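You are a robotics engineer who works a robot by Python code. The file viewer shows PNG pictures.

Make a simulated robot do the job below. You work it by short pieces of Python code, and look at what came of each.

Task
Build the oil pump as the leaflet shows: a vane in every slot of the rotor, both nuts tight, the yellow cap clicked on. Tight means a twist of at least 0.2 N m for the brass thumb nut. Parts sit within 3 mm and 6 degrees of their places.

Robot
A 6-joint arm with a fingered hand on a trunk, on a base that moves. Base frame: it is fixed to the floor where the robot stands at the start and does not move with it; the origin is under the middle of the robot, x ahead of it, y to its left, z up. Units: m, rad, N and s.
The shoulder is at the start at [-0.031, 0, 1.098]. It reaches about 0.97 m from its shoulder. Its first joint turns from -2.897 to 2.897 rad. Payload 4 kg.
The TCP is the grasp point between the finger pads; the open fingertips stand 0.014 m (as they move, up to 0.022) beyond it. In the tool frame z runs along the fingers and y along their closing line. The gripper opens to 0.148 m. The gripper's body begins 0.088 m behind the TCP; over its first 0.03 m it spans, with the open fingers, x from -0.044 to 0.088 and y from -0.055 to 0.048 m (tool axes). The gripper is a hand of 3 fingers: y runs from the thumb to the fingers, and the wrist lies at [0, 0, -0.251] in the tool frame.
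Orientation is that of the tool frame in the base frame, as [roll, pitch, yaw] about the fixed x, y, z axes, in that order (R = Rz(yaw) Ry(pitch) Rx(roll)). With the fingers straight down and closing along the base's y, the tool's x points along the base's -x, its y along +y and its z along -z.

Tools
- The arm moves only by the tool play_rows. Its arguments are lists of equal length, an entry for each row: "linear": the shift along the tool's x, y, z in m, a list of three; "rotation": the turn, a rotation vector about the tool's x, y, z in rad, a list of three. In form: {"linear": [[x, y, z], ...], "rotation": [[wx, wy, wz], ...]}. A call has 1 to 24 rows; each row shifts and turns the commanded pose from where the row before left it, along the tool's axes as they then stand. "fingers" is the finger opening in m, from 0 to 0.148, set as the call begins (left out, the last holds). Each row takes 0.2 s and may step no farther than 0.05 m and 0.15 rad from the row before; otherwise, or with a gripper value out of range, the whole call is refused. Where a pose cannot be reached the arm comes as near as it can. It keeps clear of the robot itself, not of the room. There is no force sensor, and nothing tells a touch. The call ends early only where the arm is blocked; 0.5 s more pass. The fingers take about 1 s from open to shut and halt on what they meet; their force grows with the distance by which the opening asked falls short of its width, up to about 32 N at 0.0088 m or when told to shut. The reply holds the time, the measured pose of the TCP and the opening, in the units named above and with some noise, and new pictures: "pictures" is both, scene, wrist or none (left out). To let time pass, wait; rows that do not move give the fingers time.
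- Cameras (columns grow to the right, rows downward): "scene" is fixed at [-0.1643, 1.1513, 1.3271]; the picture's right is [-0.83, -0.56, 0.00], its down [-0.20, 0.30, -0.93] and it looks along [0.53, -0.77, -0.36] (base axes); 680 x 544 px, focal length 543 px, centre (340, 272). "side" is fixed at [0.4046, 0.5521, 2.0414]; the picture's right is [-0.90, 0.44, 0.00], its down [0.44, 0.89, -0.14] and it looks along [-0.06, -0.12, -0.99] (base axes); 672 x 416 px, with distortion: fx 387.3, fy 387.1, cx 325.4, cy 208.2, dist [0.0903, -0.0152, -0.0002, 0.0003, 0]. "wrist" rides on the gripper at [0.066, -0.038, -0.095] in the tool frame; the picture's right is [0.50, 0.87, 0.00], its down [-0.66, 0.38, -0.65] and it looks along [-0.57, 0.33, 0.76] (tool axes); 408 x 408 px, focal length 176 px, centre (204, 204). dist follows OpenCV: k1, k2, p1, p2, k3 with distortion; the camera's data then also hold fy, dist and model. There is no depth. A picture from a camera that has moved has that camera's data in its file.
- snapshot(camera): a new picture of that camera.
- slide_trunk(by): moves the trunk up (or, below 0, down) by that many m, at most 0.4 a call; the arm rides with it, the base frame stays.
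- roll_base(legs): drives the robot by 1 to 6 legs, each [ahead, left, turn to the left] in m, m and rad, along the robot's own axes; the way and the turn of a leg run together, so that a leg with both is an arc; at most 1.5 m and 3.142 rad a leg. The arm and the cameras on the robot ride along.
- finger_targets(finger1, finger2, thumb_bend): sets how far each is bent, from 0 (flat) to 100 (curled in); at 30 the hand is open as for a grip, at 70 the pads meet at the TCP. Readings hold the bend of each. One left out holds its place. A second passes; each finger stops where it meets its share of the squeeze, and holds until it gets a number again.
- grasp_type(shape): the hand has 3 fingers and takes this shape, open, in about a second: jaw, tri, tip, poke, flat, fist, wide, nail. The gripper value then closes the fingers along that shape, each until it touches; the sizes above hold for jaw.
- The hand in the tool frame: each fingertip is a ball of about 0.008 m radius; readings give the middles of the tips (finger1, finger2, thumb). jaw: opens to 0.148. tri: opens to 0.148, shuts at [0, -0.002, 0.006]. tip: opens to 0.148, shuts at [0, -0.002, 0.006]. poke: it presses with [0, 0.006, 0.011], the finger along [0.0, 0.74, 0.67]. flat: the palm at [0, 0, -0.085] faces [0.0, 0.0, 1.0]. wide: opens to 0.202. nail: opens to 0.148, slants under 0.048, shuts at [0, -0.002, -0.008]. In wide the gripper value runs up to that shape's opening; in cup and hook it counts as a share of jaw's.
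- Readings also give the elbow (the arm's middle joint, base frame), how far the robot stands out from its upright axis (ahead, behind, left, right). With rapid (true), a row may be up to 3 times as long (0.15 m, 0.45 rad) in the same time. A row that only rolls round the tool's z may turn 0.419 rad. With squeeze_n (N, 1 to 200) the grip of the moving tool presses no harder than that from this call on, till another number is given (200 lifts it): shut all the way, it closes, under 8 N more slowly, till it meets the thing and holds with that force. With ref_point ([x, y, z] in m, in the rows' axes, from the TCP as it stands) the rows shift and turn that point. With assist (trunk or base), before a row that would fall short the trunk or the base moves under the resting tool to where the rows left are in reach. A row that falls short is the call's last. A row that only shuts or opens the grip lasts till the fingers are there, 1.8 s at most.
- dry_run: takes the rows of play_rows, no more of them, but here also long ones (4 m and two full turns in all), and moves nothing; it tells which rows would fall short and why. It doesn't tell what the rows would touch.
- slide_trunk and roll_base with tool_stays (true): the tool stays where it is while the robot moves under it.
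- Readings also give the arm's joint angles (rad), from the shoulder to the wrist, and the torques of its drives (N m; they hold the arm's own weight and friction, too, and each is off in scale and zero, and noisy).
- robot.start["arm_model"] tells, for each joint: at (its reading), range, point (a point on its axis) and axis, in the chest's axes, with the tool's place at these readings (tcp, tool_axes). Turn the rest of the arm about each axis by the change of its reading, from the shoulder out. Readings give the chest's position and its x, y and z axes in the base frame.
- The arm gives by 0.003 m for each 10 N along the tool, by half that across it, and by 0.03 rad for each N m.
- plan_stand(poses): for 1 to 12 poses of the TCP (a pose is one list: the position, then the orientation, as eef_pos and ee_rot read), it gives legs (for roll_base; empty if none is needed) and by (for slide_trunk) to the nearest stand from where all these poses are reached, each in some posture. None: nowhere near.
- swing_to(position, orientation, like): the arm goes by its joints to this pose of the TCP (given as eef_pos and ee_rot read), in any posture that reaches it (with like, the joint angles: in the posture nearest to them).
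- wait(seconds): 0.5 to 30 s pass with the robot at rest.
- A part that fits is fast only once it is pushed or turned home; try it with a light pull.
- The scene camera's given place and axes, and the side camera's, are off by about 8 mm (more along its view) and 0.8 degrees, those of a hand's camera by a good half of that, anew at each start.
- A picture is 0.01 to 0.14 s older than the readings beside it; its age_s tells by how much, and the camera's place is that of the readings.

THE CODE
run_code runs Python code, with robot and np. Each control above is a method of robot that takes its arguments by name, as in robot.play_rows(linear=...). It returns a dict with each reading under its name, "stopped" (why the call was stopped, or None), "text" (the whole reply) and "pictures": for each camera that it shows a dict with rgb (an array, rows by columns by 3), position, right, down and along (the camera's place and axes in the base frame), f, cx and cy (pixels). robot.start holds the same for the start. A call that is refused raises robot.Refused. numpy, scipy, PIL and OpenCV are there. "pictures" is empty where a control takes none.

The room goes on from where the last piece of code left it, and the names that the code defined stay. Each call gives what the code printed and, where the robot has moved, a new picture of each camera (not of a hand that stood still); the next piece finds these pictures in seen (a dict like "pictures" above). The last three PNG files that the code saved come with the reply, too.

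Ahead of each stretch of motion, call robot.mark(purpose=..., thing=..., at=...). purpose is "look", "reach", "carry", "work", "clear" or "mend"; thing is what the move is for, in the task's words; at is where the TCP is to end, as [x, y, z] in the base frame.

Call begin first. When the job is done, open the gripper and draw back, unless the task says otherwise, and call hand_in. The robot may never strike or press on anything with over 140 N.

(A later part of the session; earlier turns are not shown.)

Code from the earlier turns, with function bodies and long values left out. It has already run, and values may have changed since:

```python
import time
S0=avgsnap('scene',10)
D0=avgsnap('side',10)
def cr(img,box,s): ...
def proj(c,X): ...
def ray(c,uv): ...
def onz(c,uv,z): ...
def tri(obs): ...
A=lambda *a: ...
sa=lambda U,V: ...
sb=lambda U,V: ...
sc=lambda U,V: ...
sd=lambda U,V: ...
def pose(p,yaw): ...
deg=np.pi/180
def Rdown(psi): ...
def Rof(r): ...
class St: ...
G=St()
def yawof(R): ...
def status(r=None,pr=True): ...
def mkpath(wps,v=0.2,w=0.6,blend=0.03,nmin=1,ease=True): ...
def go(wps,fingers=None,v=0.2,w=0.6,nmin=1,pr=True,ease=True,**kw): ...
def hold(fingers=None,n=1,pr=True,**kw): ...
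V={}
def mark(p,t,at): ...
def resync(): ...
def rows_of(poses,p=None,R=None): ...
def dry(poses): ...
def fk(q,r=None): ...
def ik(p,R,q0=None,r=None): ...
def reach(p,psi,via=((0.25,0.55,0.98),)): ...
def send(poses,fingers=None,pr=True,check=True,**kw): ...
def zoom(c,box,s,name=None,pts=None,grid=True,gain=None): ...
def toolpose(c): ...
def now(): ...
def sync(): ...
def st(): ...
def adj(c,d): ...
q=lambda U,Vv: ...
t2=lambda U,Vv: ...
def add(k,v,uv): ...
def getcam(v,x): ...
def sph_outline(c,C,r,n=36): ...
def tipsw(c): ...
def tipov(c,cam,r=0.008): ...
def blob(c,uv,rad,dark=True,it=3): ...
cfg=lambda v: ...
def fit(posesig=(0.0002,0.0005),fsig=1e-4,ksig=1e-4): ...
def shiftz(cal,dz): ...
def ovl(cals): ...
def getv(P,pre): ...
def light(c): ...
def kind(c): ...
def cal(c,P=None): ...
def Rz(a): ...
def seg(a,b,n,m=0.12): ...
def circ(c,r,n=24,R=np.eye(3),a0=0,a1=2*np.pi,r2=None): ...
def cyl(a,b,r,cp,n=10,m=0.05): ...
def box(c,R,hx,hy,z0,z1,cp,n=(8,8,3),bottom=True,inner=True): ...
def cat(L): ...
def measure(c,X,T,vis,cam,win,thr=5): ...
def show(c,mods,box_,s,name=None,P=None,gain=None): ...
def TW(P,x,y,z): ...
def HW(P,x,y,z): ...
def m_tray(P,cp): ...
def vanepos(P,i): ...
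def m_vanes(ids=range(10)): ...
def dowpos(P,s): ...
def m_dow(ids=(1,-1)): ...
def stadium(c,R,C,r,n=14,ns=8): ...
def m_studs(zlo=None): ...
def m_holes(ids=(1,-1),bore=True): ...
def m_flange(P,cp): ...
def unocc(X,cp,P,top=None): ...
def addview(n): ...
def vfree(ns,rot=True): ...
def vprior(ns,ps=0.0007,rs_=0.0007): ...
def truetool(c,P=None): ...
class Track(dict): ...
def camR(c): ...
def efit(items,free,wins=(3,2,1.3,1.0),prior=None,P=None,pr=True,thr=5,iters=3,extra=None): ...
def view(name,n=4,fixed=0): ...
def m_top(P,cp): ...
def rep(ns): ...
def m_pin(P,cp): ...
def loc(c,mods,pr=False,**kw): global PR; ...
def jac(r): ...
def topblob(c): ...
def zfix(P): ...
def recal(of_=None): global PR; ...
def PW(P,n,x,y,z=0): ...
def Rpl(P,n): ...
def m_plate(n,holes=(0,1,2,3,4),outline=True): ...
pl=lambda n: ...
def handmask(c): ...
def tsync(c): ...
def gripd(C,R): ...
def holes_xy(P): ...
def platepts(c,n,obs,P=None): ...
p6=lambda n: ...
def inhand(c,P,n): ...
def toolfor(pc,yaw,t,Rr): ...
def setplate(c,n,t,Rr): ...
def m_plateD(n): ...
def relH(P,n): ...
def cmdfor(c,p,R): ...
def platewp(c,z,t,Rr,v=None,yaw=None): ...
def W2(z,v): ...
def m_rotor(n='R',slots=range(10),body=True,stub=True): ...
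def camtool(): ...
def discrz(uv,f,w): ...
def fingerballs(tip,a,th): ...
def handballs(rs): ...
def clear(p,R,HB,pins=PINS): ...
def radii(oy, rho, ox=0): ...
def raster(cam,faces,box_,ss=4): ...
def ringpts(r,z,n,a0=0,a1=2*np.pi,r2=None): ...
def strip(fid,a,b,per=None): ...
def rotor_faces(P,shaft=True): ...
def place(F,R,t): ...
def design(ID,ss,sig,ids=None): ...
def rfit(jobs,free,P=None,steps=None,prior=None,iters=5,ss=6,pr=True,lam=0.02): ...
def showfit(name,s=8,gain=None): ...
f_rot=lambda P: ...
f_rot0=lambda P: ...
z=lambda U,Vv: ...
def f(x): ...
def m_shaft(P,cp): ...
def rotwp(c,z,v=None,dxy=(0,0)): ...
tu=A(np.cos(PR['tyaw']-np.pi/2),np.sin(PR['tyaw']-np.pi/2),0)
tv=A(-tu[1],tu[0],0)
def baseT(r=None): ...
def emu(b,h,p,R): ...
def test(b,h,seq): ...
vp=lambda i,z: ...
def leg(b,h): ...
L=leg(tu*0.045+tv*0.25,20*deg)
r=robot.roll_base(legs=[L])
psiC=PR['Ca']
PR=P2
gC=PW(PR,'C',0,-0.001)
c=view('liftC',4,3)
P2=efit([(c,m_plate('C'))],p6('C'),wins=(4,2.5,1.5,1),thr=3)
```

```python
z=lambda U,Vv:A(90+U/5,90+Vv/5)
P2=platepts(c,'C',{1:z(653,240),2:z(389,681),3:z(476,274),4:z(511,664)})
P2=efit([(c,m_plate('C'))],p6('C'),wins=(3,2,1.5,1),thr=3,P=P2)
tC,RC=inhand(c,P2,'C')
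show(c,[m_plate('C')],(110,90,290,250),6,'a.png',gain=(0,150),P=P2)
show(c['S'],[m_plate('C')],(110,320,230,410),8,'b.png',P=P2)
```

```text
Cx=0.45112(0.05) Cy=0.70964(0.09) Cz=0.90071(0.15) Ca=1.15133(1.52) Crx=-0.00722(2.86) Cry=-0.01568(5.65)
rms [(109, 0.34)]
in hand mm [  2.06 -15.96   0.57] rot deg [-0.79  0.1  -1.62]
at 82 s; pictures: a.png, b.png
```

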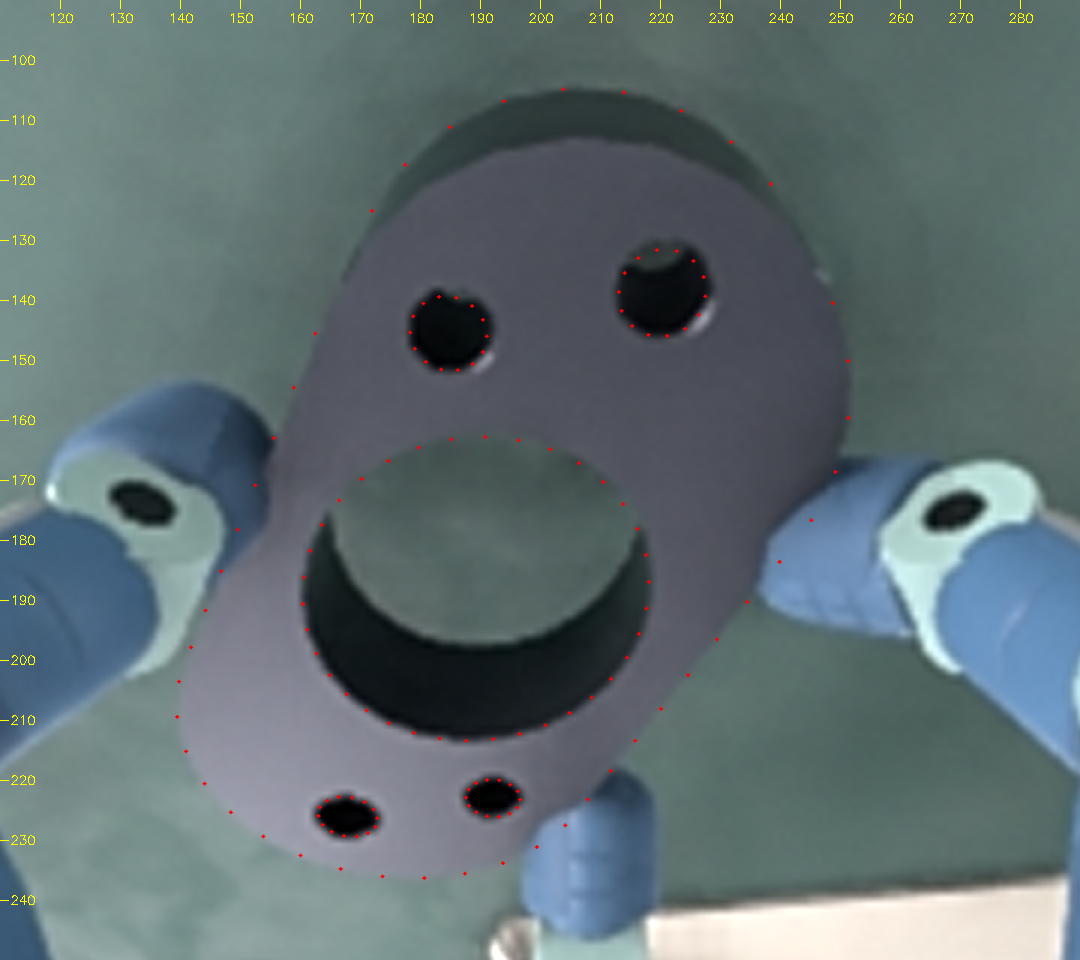

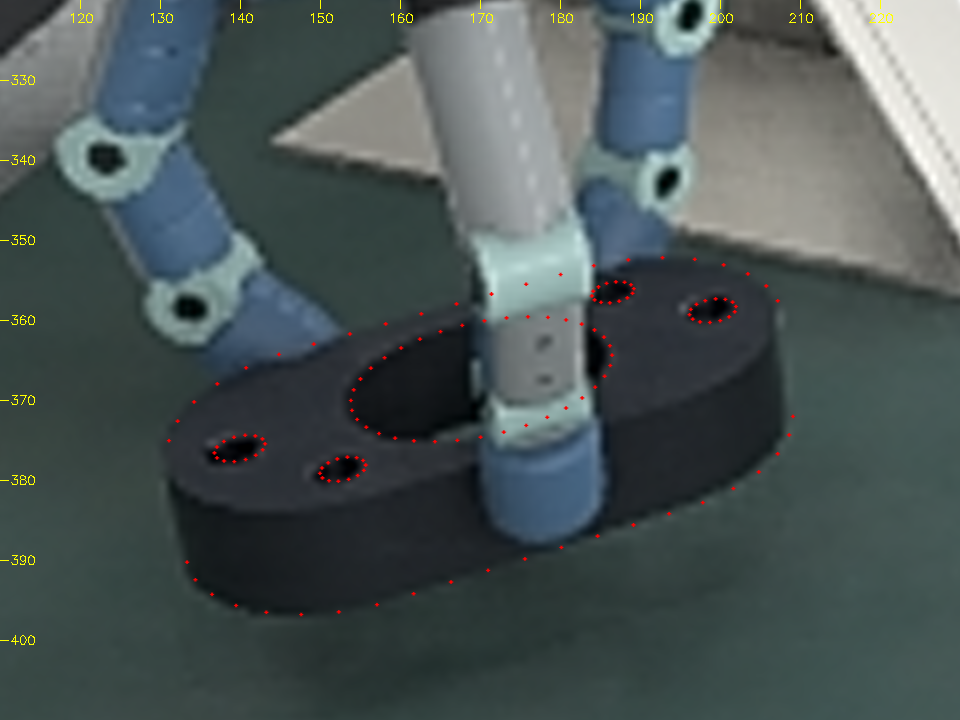

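```python
PR=P2
pt,Rt=toolfor(HW(PR,0,0,0.984),PR['hyaw'],tC,RC); print(pt,yawof(Rt)/deg)
sync()
go([((0.42,0.66,0.95),None),((0.35,0.46,0.995),90*deg),(pt+A(0,0.025,0.01),Rt),(pt,Rt,0.08)],v=0.25); st(); print(G.r['bend'])
c=view('overC1',4,4); p_,R_=loc(c,[m_flange])
setplate(c,'C',tC,RC)
PR=efit([(c,m_plate('C')),(c['S'],m_plate('C'),0.5)],p6('C'),wins=(4,2.5,1.5,1),thr=3)
tC,RC=inhand(c,PR,'C'); relH(PR,'C')
show(c,[m_plate('C'),m_flange],(110,50,290,250),5.5,'a.png',gain=(0,170))
show(c['S'],[m_plate('C'),m_studs()],(370,215,445,315),9,'b.png')
```

```text
[0.3188 0.2341 0.9844] 107.76423378472082
t=84.8 pos=[0.318  0.2327 0.9853] yaw=107.49 meas-cmd(mm)=[-0.76 -1.4   0.94] rot(deg)=[ 0.05  0.37 -0.28] open=0.0687 j=[0.386, 0.086, 0.0, 2.129, 0.073, 0.803, -0.398] stop=None
  cam-tool [0.3186 0.2327 0.9857] yaw 107.52 tilt [-1.14 -0.15] true-cmd mm [-0.15 -1.44  1.37] deg [ 0.19  0.42 -0.25] tips [[0.0283, 0.0171, 0.0044], [-0.0265, 0.0182, 0.0053], [0.0, -0.0498, 0.0062]] tq [-0.01, -12.57, 0.63, -6.74, -0.25, -0.01, -0.13]
[57.0, 57.0, 47.0]
overC1 [0.319  0.2321 0.9855] cam [-0.44  0.54  0.23] eef [-1.05  0.58 -0.2 ] cmd [-0.28  1.98 -1.14] tilt [-1.13 -0.15] yaw 107.52
Cx=0.30276(0.06) Cy=0.22957(0.07) Cz=0.98494(0.11) Ca=1.91136(1.53) Crx=-0.00324(2.82) Cry=-0.00383(4.23)
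rms [(121, 0.44), (119, 0.34)]
in hand mm [  2.47 -16.29   0.89] rot deg [-1.27 -0.46 -1.99]
rel. housing mm [ -1.47   0.69 984.94] deg [-0.15  0.25  0.13]
at 85 s; pictures: scene, wrist, side, a.png, b.png
```

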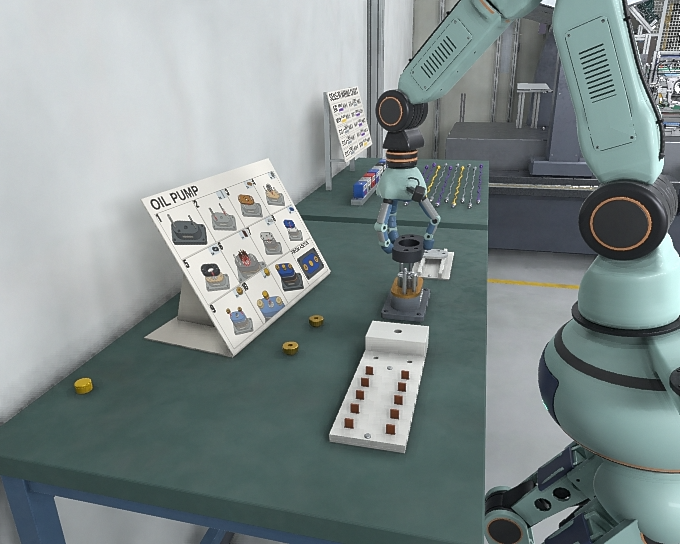

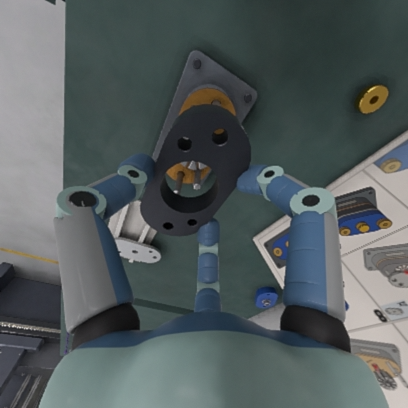

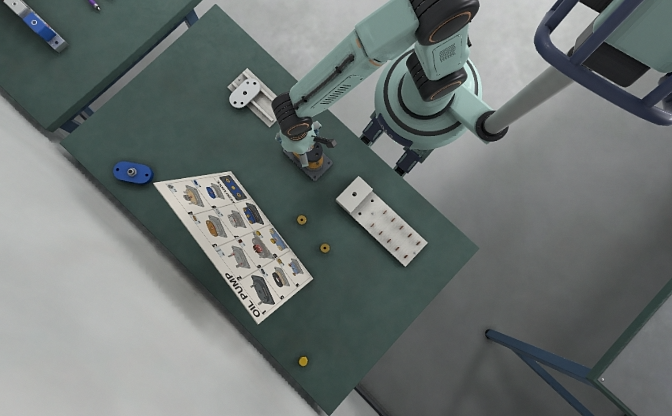

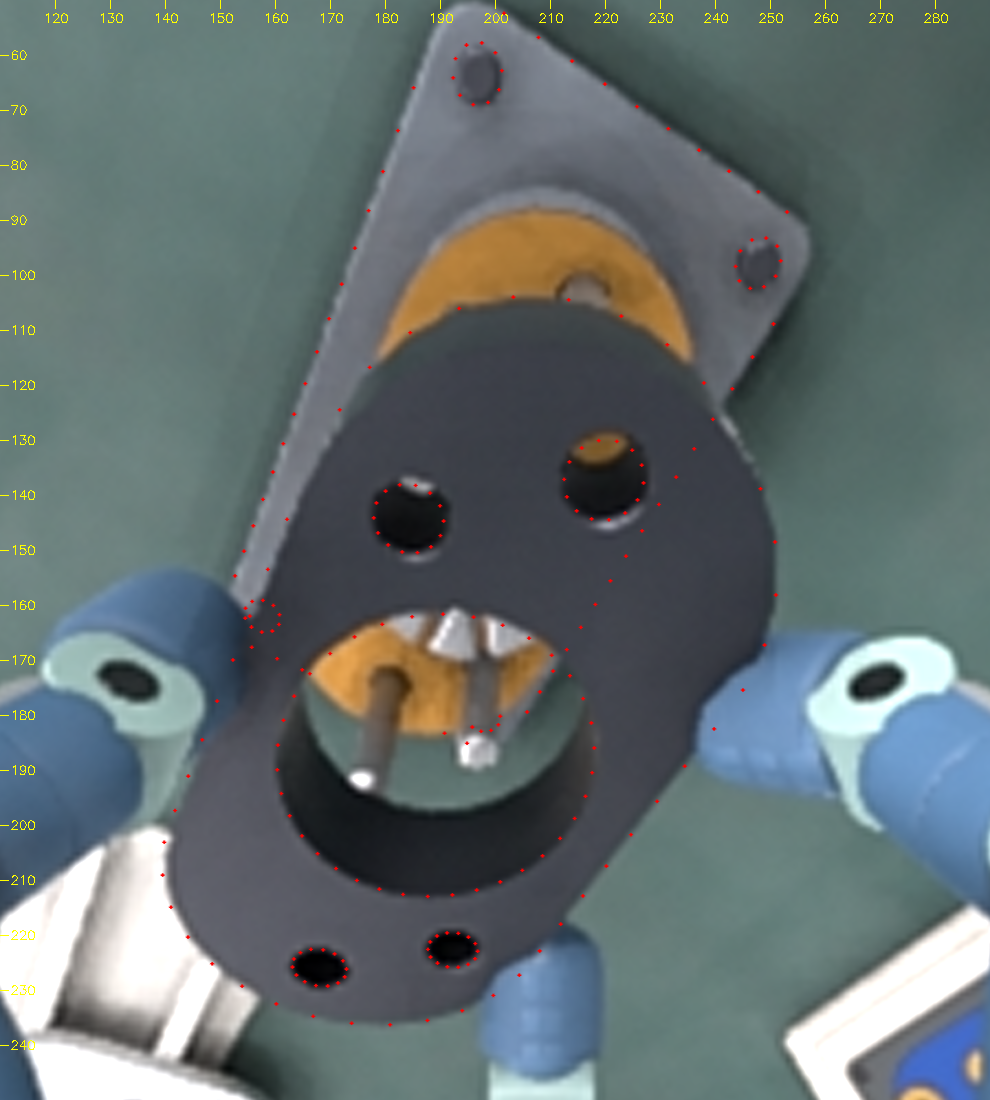

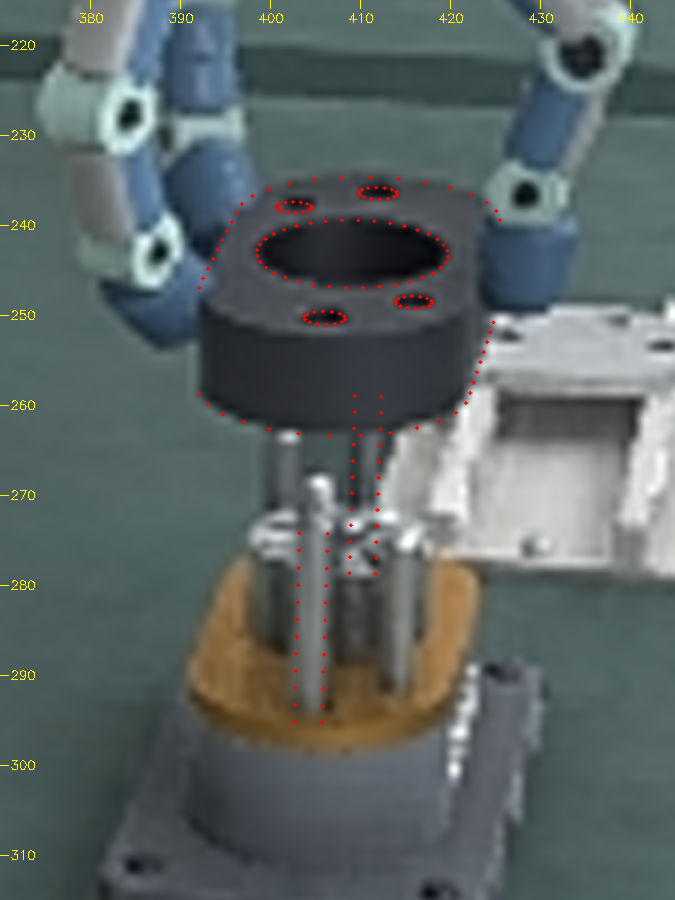

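```python
mark('work','cam ring',HW(PR,0,-0.016,0.919))
go([platewp(c,0.978,tC,RC,0.02),platewp(c,0.959,tC,RC,0.025)],w=0.1,pr=False); st()
c=view('overC2',4,0); p_,R_=loc(c,[m_flange]); setplate(c,'C',tC,RC)
PR=efit([(c,m_plate('C'))],p6('C'),wins=(3,2,1.5,1),thr=3)
tC,RC=inhand(c,PR,'C'); relH(PR,'C')
show(c,[m_plate('C'),m_flange],(110,50,290,250),5,'a.png',gain=(0,170))
```

```text
cam-tool [0.3192 0.2351 0.9594] yaw 107.50 tilt [-1.14 -0.26] true-cmd mm [ 0.25 -0.62  1.07] deg [-0.1   0.21 -0.13] tips [[0.0283, 0.0171, 0.0044], [-0.0265, 0.0182, 0.0053], [0.0, -0.0498, 0.0062]] tq [0.42, -13.24, 0.63, -5.96, -0.17, -0.12, -0.15]
overC2 [0.3193 0.2345 0.9596] cam [-0.08  0.55 -0.19] eef [-0.47  0.79 -0.02] cmd [-0.34  1.17 -1.26] tilt [-1.14 -0.26] yaw 107.51
Cx=0.30314(0.07) Cy=0.23193(0.07) Cz=0.95882(0.13) Ca=1.90797(1.58) Crx=-0.00750(3.31) Cry=0.00493(4.30)
rms [(115, 0.38)]
in hand mm [  2.4  -16.14   1.13] rot deg [-0.76 -0.43 -1.81]
rel. housing mm [  0.63  -0.45 958.82] deg [ 0.41  0.31 -0.07]
at 87 s; pictures: scene, wrist, side, a.png
```

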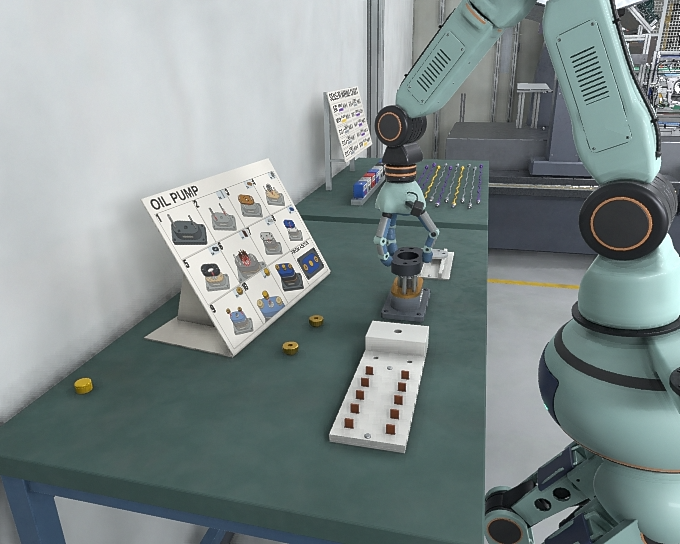

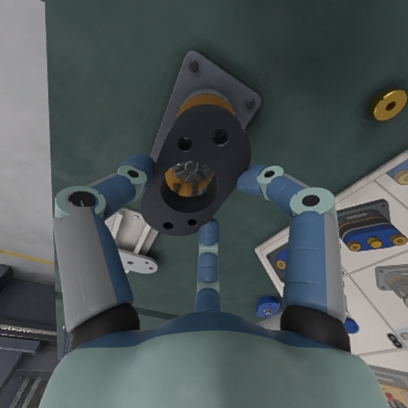

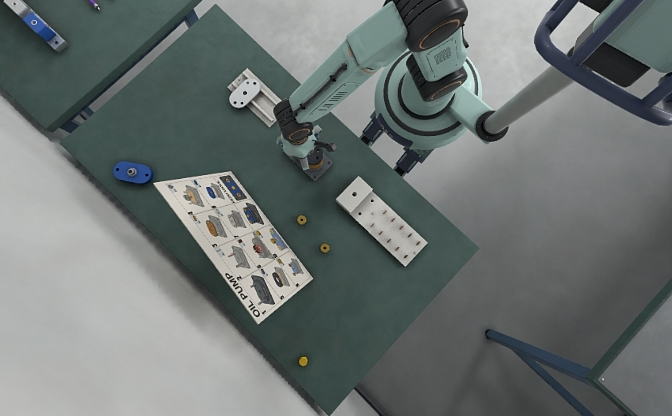

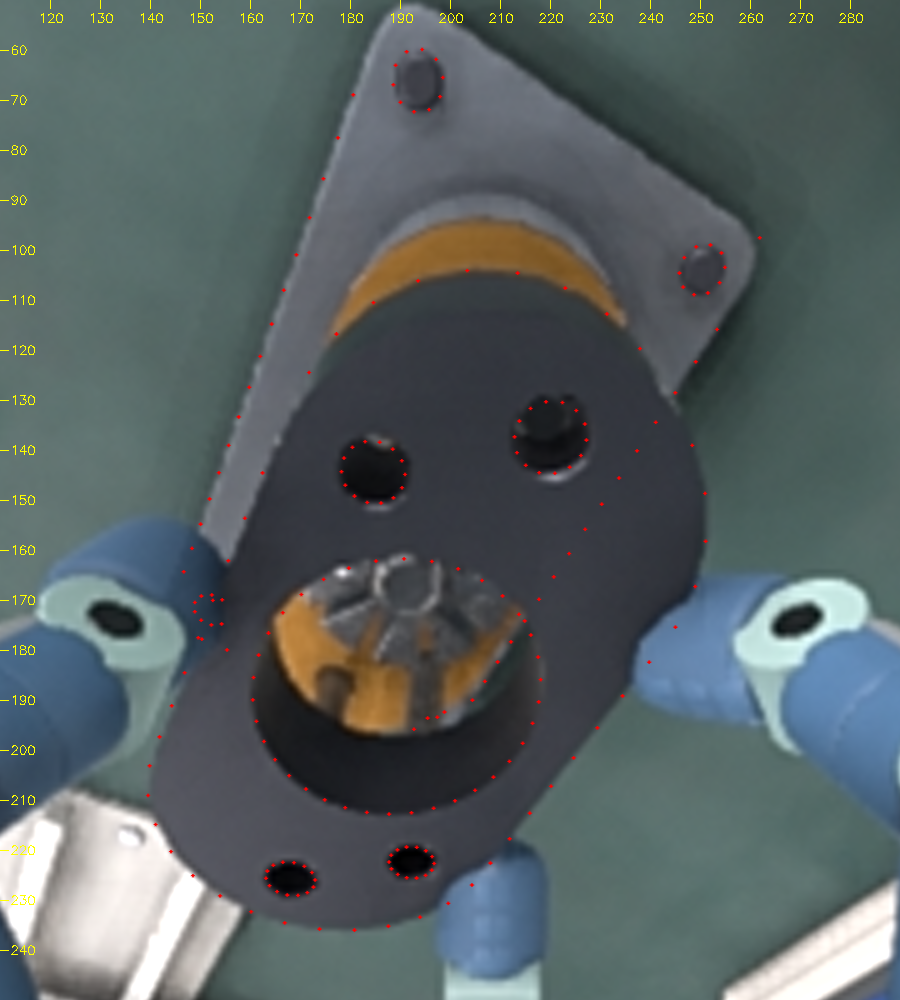

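```python
go([platewp(c,0.954,tC,RC,0.015),platewp(c,0.946,tC,RC,0.02)],w=0.1,pr=False); e=st()
if e[2]<3 and G.r['joint torques'][3]<-4.6:
    go([platewp(c,0.934,tC,RC,0.02)],w=0.1,pr=False); e=st()
c2=view('overC3',4,0); p_,R_=loc(c2,[m_flange]); setplate(c2,'C',tC,RC)
PR=efit([(c2,m_plate('C',(0,)))],p6('C'),wins=(3,2,1.5,1),thr=3)
inhand(c2,PR,'C'); relH(PR,'C')
show(c2,[m_plate('C'),m_flange],(110,50,290,250),5,'a.png',gain=(0,170))
```

```text
cam-tool [0.3178 0.2347 0.9471] yaw 107.50 tilt [-0.97  0.13] true-cmd mm [-0.94 -0.24  1.5 ] deg [-0.15  0.32 -0.2 ] tips [[0.0283, 0.0171, 0.0044], [-0.0265, 0.0182, 0.0053], [0.0, -0.0498, 0.0062]] tq [0.01, -13.44, 0.58, -5.92, -0.19, -0.08, -0.12]
  cam-tool [0.3177 0.2334 0.9342] yaw 107.62 tilt [-0.97  0.13] true-cmd mm [-1.03 -1.53  0.6 ] deg [-0.15  0.32 -0.08] tips [[0.0283, 0.0171, 0.0044], [-0.0265, 0.0182, 0.0053], [0.0, -0.0498, 0.0062]] tq [0.19, -14.13, 0.67, -4.77, -0.18, 0.29, -0.1]
overC3 [0.3184 0.2334 0.9345] cam [-0.68  0.02 -0.21] eef [-0.66  1.3   0.55] cmd [ 0.36  1.55 -0.81] tilt [-0.97  0.13] yaw 107.62
Cx=0.30237(0.10) Cy=0.23119(0.11) Cz=0.93354(0.18) Ca=1.90167(4.98) Crx=-0.02026(5.38) Cry=0.00636(7.07)
rms [(62, 0.41)]
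in hand mm [  2.73 -15.88   1.18] rot deg [-0.17 -1.41 -1.32]
rel. housing mm [  0.18   0.52 933.54] deg [ 0.73  0.98 -0.43]
at 90 s; pictures: scene, wrist, side, a.png
```

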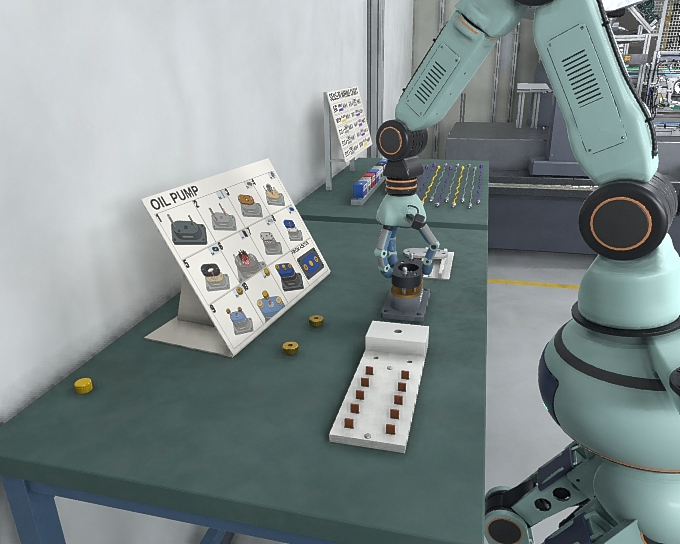

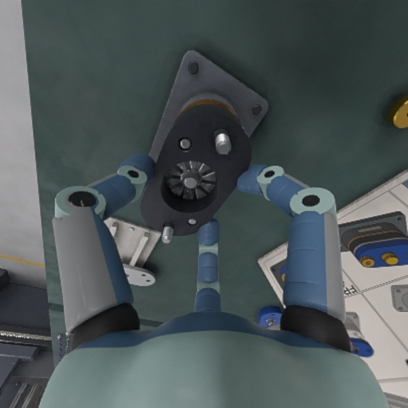

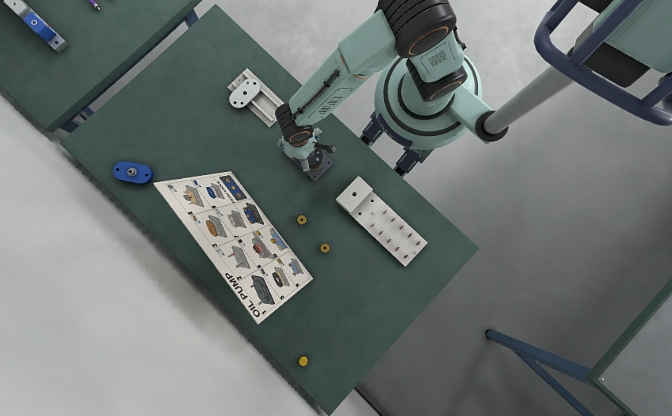

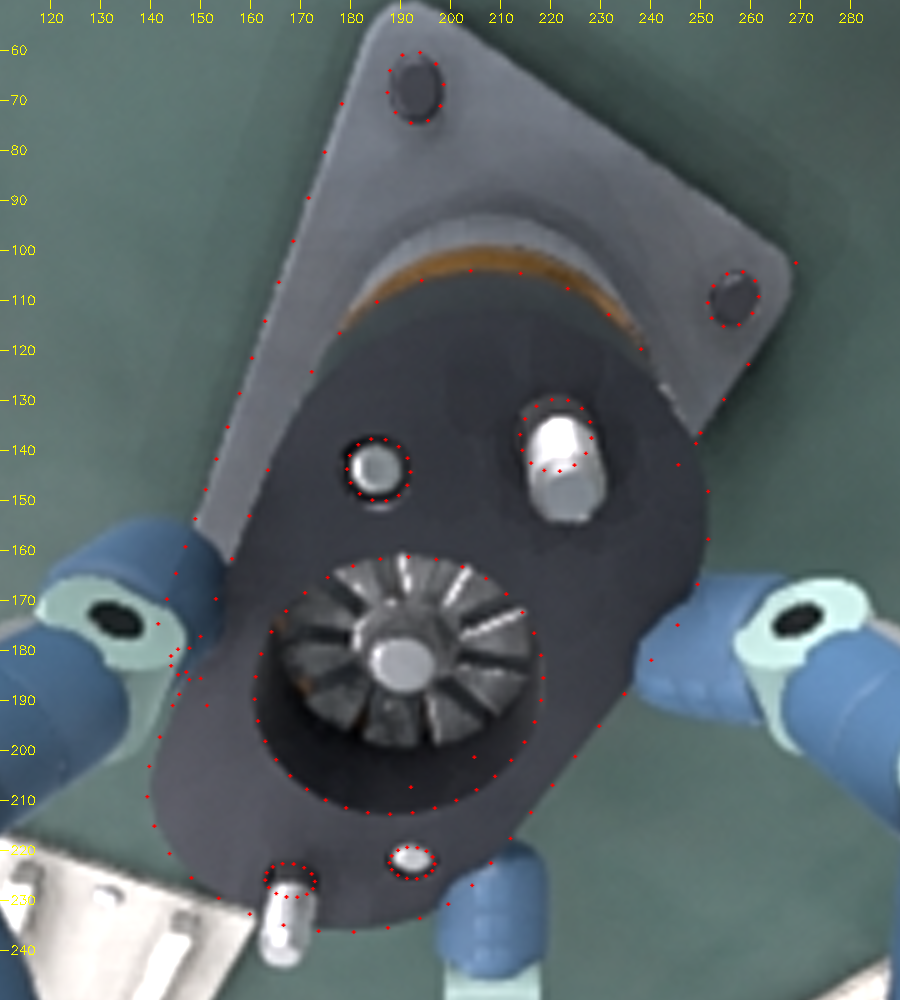

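```python
go([(G.p+A(0,-0.0002,-0.012),None,0.03),(G.p+A(0,-0.0002,-0.0165),None,0.02)],pr=False); st()
mark('clear','cam ring',G.p+A(0,0,0.06))
hold(fingers=0.108,pr=False)
c=view('setC',6,3); p_,R_=loc(c,[m_flange])
PR.update(Cx=PR['hx'],Cy=PR['hy'],Cz=0.919,Ca=PR['hyaw'],Crx=0,Cry=0)
PR=efit([(c,m_plate('C',(0,))),(c['S'],m_plate('C',(0,)),0.5)],['Cx','Cy','Cz','Ca'],wins=(3,2,1.5,1),thr=3); relH(PR,'C')
show(c,[m_plate('C'),m_flange,m_rotor(body=False)],(110,70,290,270),5,'a.png',gain=(0,200))
```

```text
cam-tool [0.3184 0.2341 0.9196] yaw 107.61 tilt [-0.92  0.21] true-cmd mm [-0.36 -0.6   2.48] deg [-0.07  0.27 -0.09] tips [[0.0283, 0.0171, 0.0044], [-0.0265, 0.0182, 0.0053], [0.0, -0.0498, 0.0062]] tq [0.79, -12.57, 0.63, -4.49, -0.1, -0.12, -0.19]
setC [0.3185 0.234  0.918 ] cam [ 1.    0.23 -0.6 ] eef [-1.33  0.14 -0.89] cmd [ 0.19  0.79 -0.84] tilt [-0.9   0.17] yaw 107.53
Cx=0.30259(0.07) Cy=0.23150(0.09) Cz=0.91798(0.15) Ca=1.91755(3.32)
rms [(77, 0.46), (77, 0.53)]
rel. housing mm [  0.4    0.21 917.98] deg [0.   0.   0.48]
at 92 s; pictures: scene, wrist, side, a.png
```

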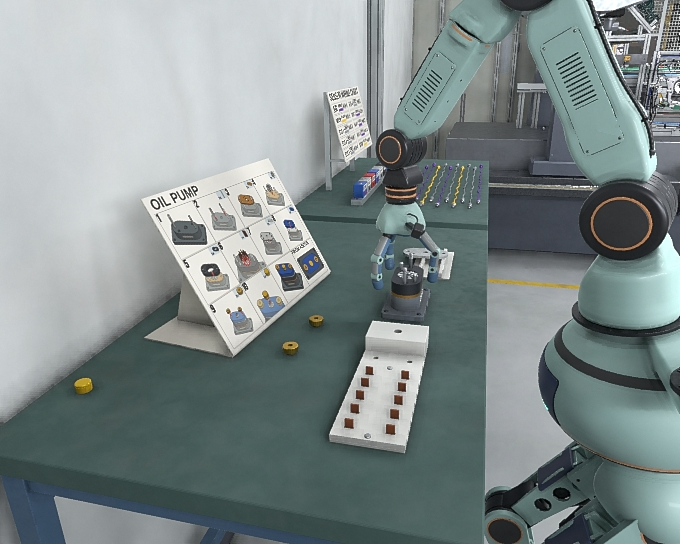

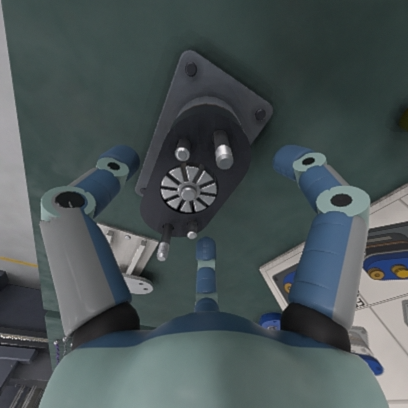

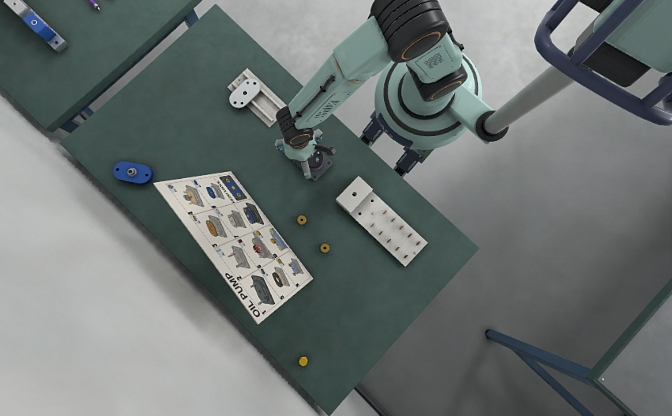

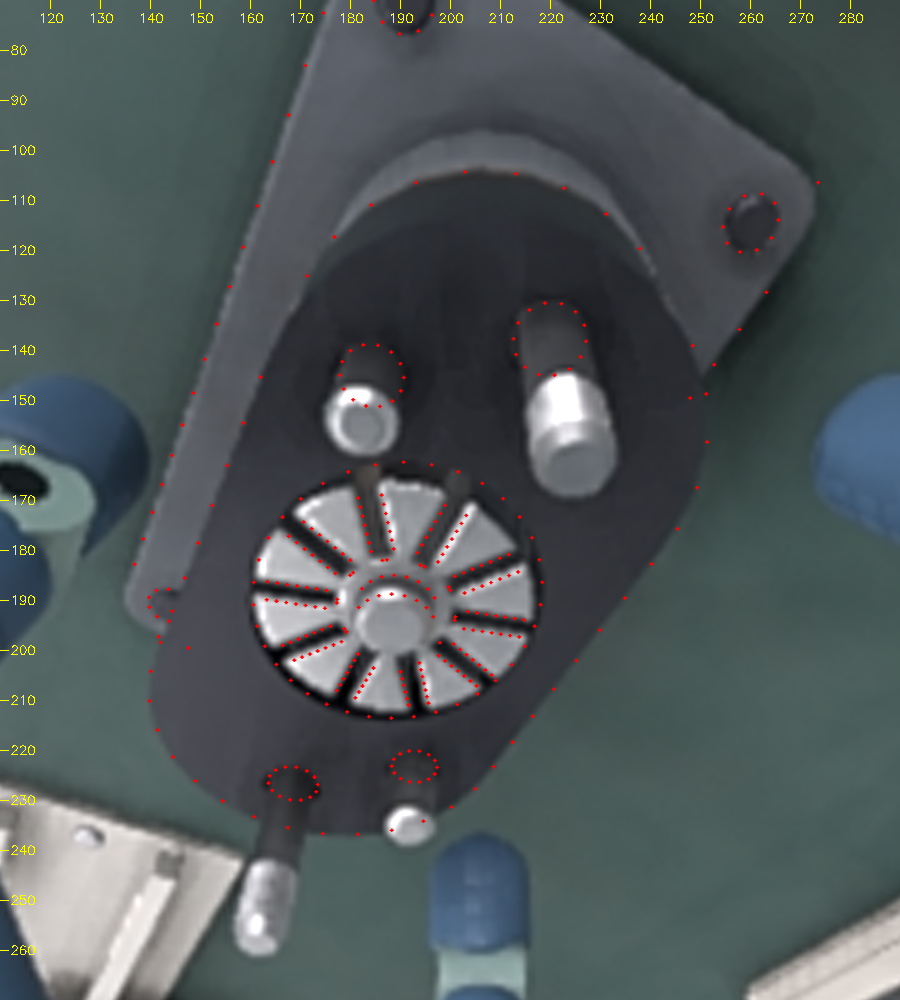

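```python
def ring_faces(P):
    a,b,ch=P['Cr0'],P['Cr0b'],P['Cch'];n=40;t=np.linspace(0,2*np.pi,n+1)
    inn=ringpts(a+ch,0,n,r2=b+ch);mid=ringpts(a,-ch,n,r2=b);low=ringpts(a,-0.022,n,r2=b)
    C,R=P['CC'],P['CR'];ct,st_=np.cos(t),np.sin(t)
    rr=np.where(np.abs(st_)*C>=np.abs(ct)*R,R/np.maximum(np.abs(st_),1e-9),C*np.abs(ct)+np.sqrt(np.clip(R*R-(C*st_)**2,0,None)))
    out=np.c_[rr*ct,rr*st_,0*t];half=(inn+out)/2
    return strip(400,inn,half,2)+strip(420,half,out,2)+strip(440,inn,mid,2)+strip(460,mid,low,4)+strip(470,out,out-A(0,0,0.022),4)+[(480+i,np.array([[0,0,-0.022],low[4*i],low[4*i+2],low[4*i+4]])) for i in range(10)]
def pin_faces(b,x,y,r,z0,z1,ch,split):
    c=A(x,y,0);n=16
    return [(b,ringpts(r-ch*0.7,z1,n)[:-1]+c)]+strip(b+1,ringpts(r-ch*0.7,z1,n)+c,ringpts(r,z1-ch,n)+c,1)+strip(b+17,ringpts(r,z1-ch,n)+c,ringpts(r,z1-split,n)+c,1)+strip(b+33,ringpts(r,z1-split,n)+c,ringpts(r,z0,n)+c,2)
def pins_faces(P):
    F=[]
    for i,s in enumerate((1,-1)):
        p=HW(P,s*0.044,0,0)+A(P.get(f'S{i}x',0),P.get(f'S{i}y',0),0);F+=pin_faces(500+100*i,p[0],p[1],P['sr'],0.917,P['sz'],P['sch'],0.017)
        p=HW(P,s*P['hdx'],s*P['hdy'],0)+A(P.get(f'D{i}x',0),P.get(f'D{i}y',0),0);F+=pin_faces(550+100*i,p[0],p[1],P['dr'],0.917,P['dtz'],P['dch'],0.005)
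    return F
def vane_faces(P,b):
    """origin: middle of the top; x along the width, y across, z up"""
    w,t,h,ch=P['Vw'],P['Vt'],P['Vh'],P['Vch'];q=lambda w,t,z:np.array([[w,-t,z],[w,t,z],[-w,t,z],[-w,-t,z],[w,-t,z]])
    return [(b,q(w-ch,t-ch,0)[:4])]+strip(b+1,q(w-ch,t-ch,0),q(w,t,-ch),1)+strip(b+5,q(w,t,-ch),q(w,t,-h),1)
FILLED=[]
def slotpose(P,k,r=None):
    R=Rpl(P,'R')@Rz(k*np.pi/5); return PW(P,'R',0,0)+R@A(r or P.get(f'vr{k}',0.0148),0,0),R
def f_pump(P):
    F=f_rot0(P)+place(ring_faces(P),Rpl(P,'C'),PW(P,'C',0,0))+pins_faces(P)
    for k in FILLED:
        p,R=slotpose(P,k);F+=place(vane_faces(P,800+10*k),R,p+A(0,0,P.get(f'vz{k}',-0.0003)))
    return F
PR.update(Cch=0.0003,Crx=0,Cry=0,Cr0=0.0236,Cr0b=0.021,sr=0.0039,sz=0.9515,sch=0.0025,dr=0.0037,dtz=0.931,dch=0.0015,Vw=0.0056,Vt=0.00125,Vh=0.0215,Vch=0.0002,Ra=PR['Ra']+3*np.pi/5,Rz=0.918,Cz=0.918)
for k in('S0x','S0y','S1x','S1y','D0x','D0y','D1x','D1y'): PR[k]=0.0
t=time.time()
job=(V['setC'],f_pump,(150,128,240,265),0.6,10,1)
P2=rfit([job],'Rx Ry Rz Ra'.split(),iters=5)
P2=rfit([job],'Rx Ry Rz Ra Rri Rw Rch Rro Cx Cy Cr0 Cr0b sr sz dr dtz D0x D0y D1x D1y sch dch'.split(),iters=5,P=P2);print(time.time()-t)
relH(P2,'R');relH(P2,'C');showfit('a.png',5)
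```

```text
Rx=0.30272(0.03) Ry=0.23128(0.04) Rz=0.91858(0.07) Ra=1.90884(0.69) rms [11.1] it 4
Rx=0.30278(0.04) Ry=0.23118(0.05) Rz=0.91865(0.08) Ra=1.90921(0.60) Rri=0.00918(0.04) Rw=0.00156(0.01) Rch=0.00043(0.02) Rro=0.02077(0.03) Cx=0.30257(0.03) Cy=0.23151(0.04) Cr0=0.02346(0.06) Cr0b=0.02107(0.07) sr=0.00389(0.01) sz=0.95177(0.07) dr=0.00392(0.02) dtz=0.93088(0.25) D0x=0.00007(0.07) D0y=-0.00025(0.10) D1x=0.00096(0.22) D1y=-0.00077(0.23) sch=0.00265(0.07) dch=0.00141(0.06) rms [10.0] it 4
77.57540440559387
rel. housing mm [  0.04   0.13 918.65] deg [0. 0. 0.]
rel. housing mm [  0.42   0.23 918.  ] deg [0.   0.   0.48]
at 92 s; pictures: a.png
```

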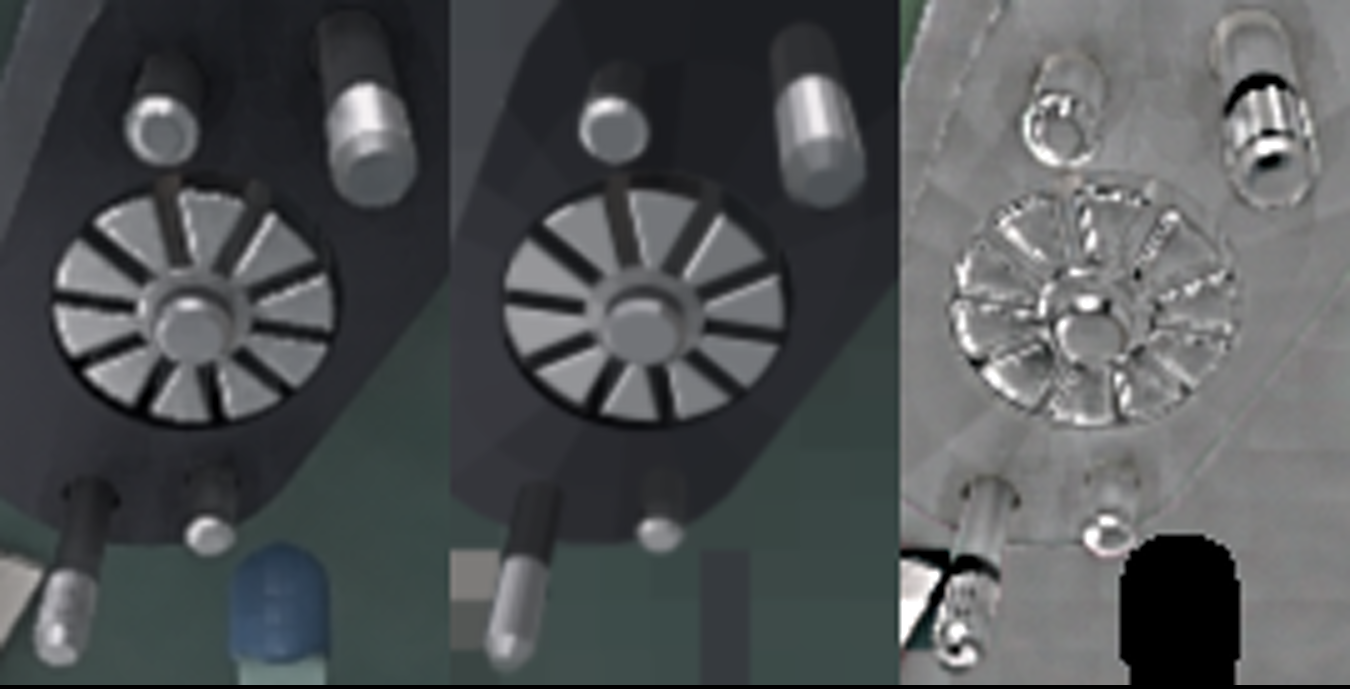

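```python
PR=P2; PR['D1x']=PR['D1y']=0.0
def pins_faces(P):
    F=[]
    for i,s in enumerate((1,-1)):
        p=HW(P,s*0.044,0,0)+A(P.get(f'S{i}x',0),P.get(f'S{i}y',0),0);F+=pin_faces(500+100*i,p[0],p[1],P['sr'],0.917,P['sz'],P['sch'],0.0138)
        p=HW(P,s*P['hdx'],s*P['hdy'],0)+A(P.get(f'D{i}x',0),P.get(f'D{i}y',0),0);F+=pin_faces(550+100*i,p[0],p[1],P['dr'],0.917,P['dtz'],P['dch'],0.005)
    return F
tsync(V['setC'])
go([((G.p[0],G.p[1],0.975),Rdown(105*deg))],v=0.14,pr=False)
psiV=PR['tyaw']-np.pi/2
v0=vanepos(PR,0); print(v0)
mark('reach','first vane',(v0[0],v0[1],0.878))
go([((0.26,0.37,0.975),62*deg),((v0[0]+0.004,v0[1]-0.012,0.935),psiV+3*deg),((v0[0],v0[1],0.90),psiV,0.08)],fingers=0.018,w=0.75); st()
c=view('v0a',4,3); loc(c,[m_tray,m_vanes()])
show(c,[m_tray,m_vanes()],(0,0,408,408),2.8,'a.png')
zoom(c,(170,145,240,215),12,'b.png')
```

```text
[0.1694 0.4965 0.    ]
t=96.6 pos=[0.1672 0.4963 0.9004] yaw=19.82 meas-cmd(mm)=[-2.21 -0.22  0.4 ] rot(deg)=[-0.05  0.04  0.46] open=0.0175 j=[-0.494, 0.188, 0.0, 2.339, -0.161, 0.485, 2.197] stop=None
  cam-tool [0.1681 0.4954 0.9009] yaw 19.85 tilt [-0.   -0.11] true-cmd mm [-1.28 -1.17  0.92] deg [-0.11  0.    0.49] tips [[0.0145, 0.0077, 0.0056], [-0.0139, 0.0078, 0.0057], [-0.0001, -0.0164, 0.0067]] tq [-0.85, -10.12, 0.64, -2.74, -0.13, -0.36, -0.19]
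v0a [0.1679 0.4962 0.901 ] cam [ 0.21 -0.87 -0.1 ] eef [-0.71  0.07 -0.62] cmd [ 1.49  0.3  -1.02] tilt [-0.02 -0.14] yaw 19.85
at 97 s; pictures: scene, wrist, side, a.png, b.png
```

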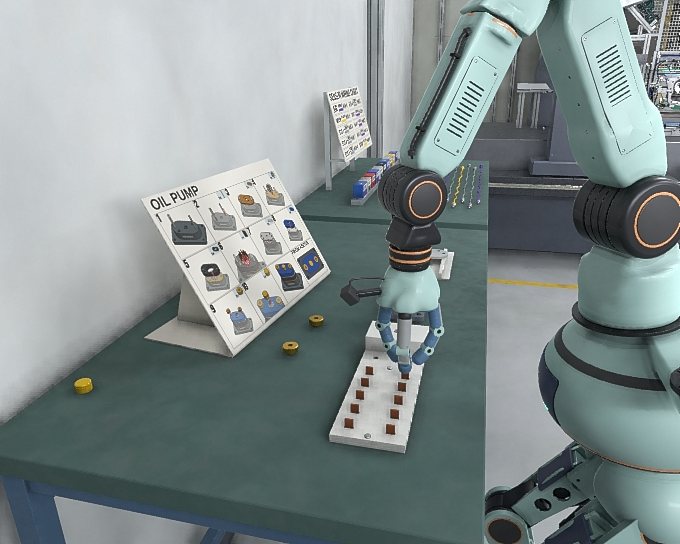

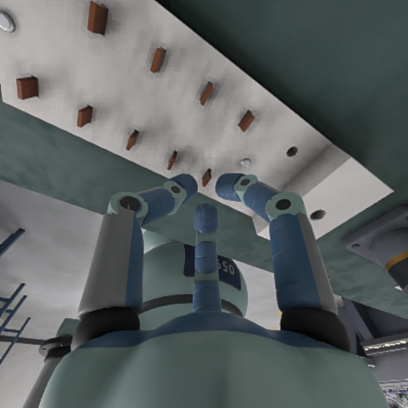

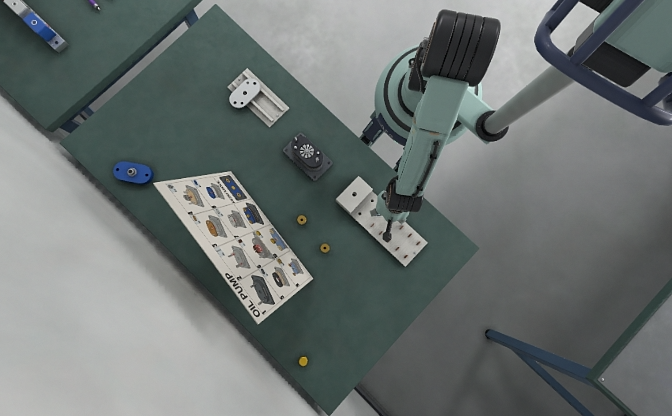

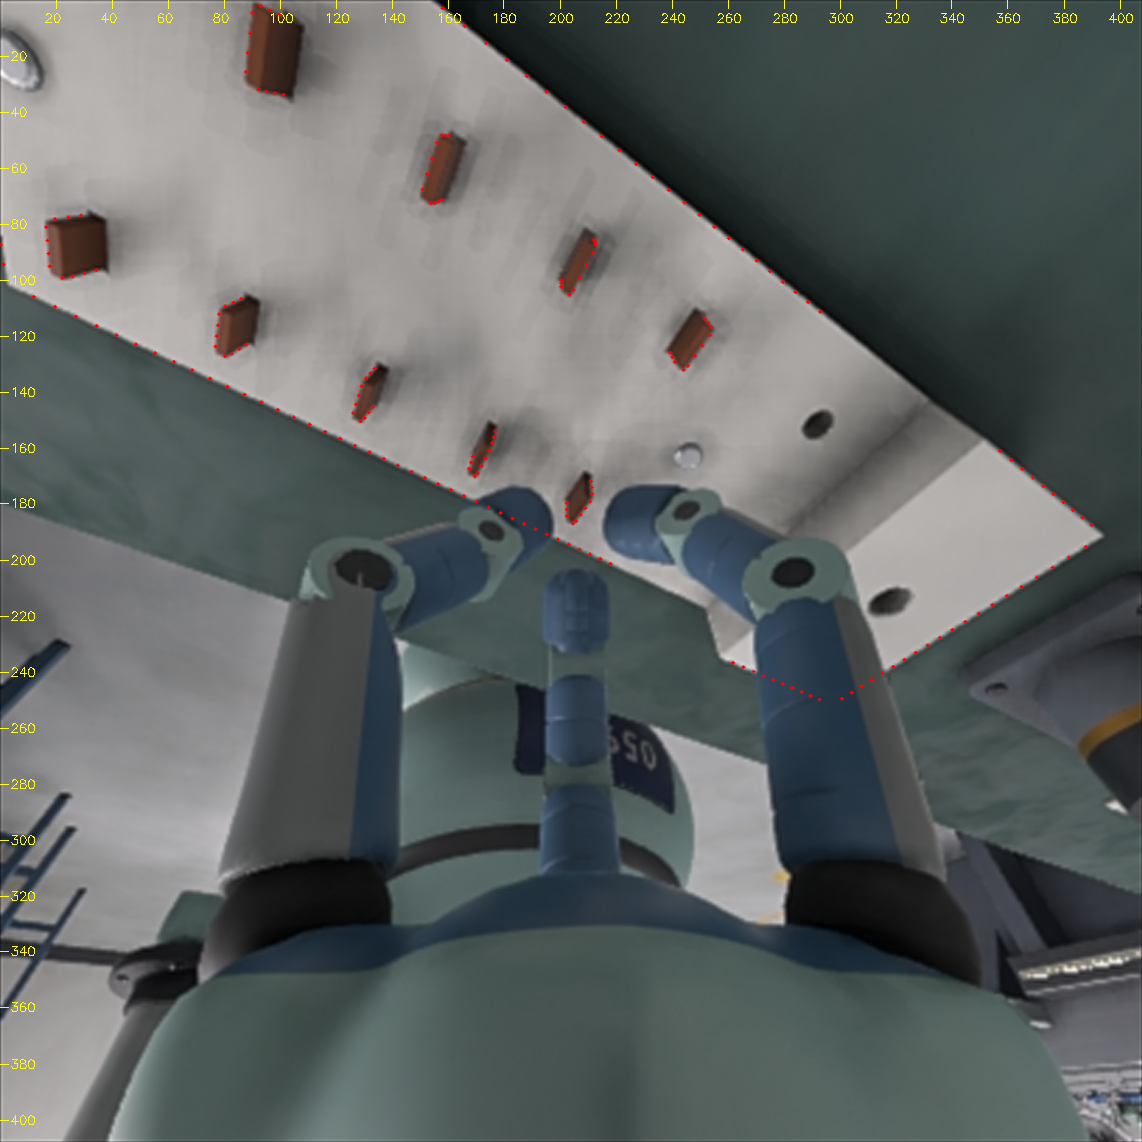

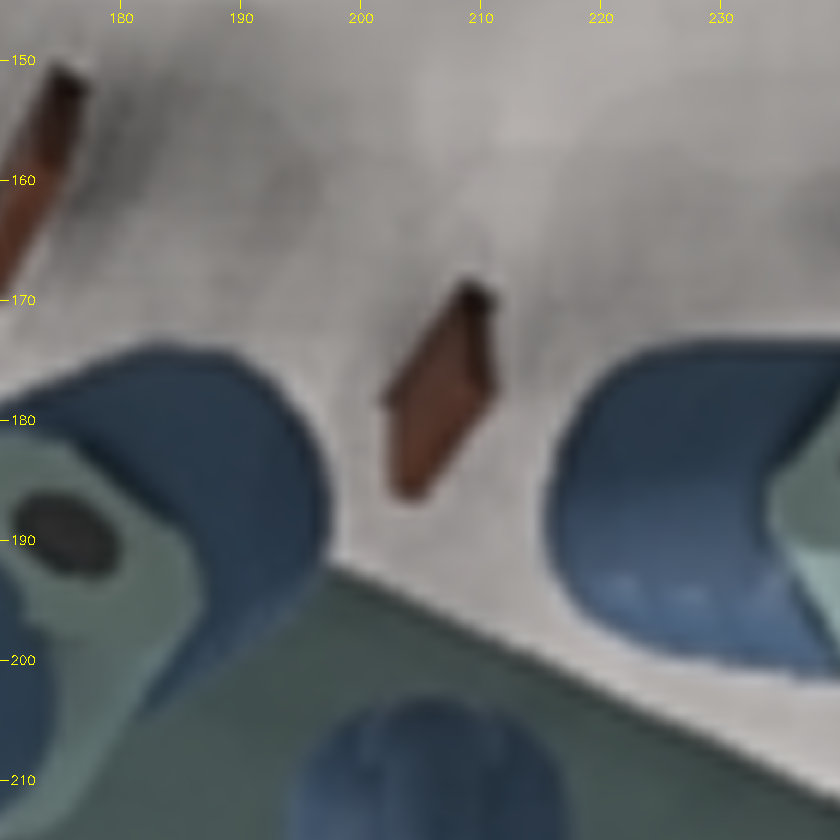

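```python
def f_trayvane(i):
    def f(P):
        R=Rz(P['tyaw']-np.pi/2+P.get(f'{i}a',0));c0=vanepos(P,i);p=c0+A(P.get(f'{i}x',0),P.get(f'{i}y',0),P['vz'])
        Q=P.copy() if not isinstance(P,Track) else P
        w,t,ch=P['Vw'],P['Vt'],P['Vch'];q=lambda w,t,z:np.array([[w,-t,z],[w,t,z],[-w,t,z],[-w,-t,z],[w,-t,z]])
        F=[(800,q(w-ch,t-ch,0)[:4])]+strip(801,q(w-ch,t-ch,0),q(w,t,-ch),1)+strip(805,q(w,t,-ch),q(w,t,P['tz']-P['vz']),1)
        return place(F,R,p)+place(strip(820,q(w*0.5,t*0.5,0),q(P['Gw'],P['Gt'],0),1),Rz(P['tyaw']-np.pi/2),c0+A(0,0,P['tz']))
    return f
def boxfor(c,F,m=4,P=None):
    u=proj(cal(c,P),np.vstack([f[1] for f in F]));lo=np.clip(np.floor(u.min(0))-m,0,None);hi=np.minimum(np.ceil(u.max(0))+m,c['rgb'].shape[1::-1]);return tuple(int(a) for a in(*lo,*hi))
PR.update(Gw=0.0062,Gt=0.0016)
for i in range(10): PR.update({f'{i}x':0.0,f'{i}y':0.0,f'{i}a':0.0})
ids=[0,1,2,3,4,5,6,8]
jobs=[(c,f_trayvane(i),boxfor(c,f_trayvane(i)(PR)),0.6,6,1) for i in ids]+[(V['aboveR'],f_trayvane(i),boxfor(V['aboveR'],f_trayvane(i)(PR)),0.6,6,1) for i in(0,1,3,5)]
P2=rfit(jobs,['Vw','Vt','vz','Gw','Gt']+[f'{i}{k}' for i in ids for k in 'xy'],iters=6,ss=8)
G.out=G.out[:7]; showfit('a.png',7)
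```

```text
Vw=0.00571(0.02) Vt=0.00127(0.02) vz=0.87580(0.07) Gw=0.00636(0.02) Gt=0.00200(0.02) 0x=-0.00007(0.06) 0y=0.00004(0.07) 1x=0.00006(0.05) 1y=-0.00011(0.06) 2x=-0.00009(0.13) 2y=-0.00007(0.09) 3x=0.00009(0.05) 3y=0.00009(0.07) 4x=-0.00027(0.13) 4y=-0.00015(0.04) 5x=-0.00000(0.02) 5y=0.00009(0.04) 6x=-0.00033(0.10) 6y=-0.00002(0.04) 8x=-0.00030(0.08) 8y=0.00005(0.05) rms [5.5, 5.5, 6.5, 7.0, 6.0, 6.4, 6.3, 6.3, 5.9, 6.0, 5.1, 5.3] it 5
at 97 s; pictures: a.png
```

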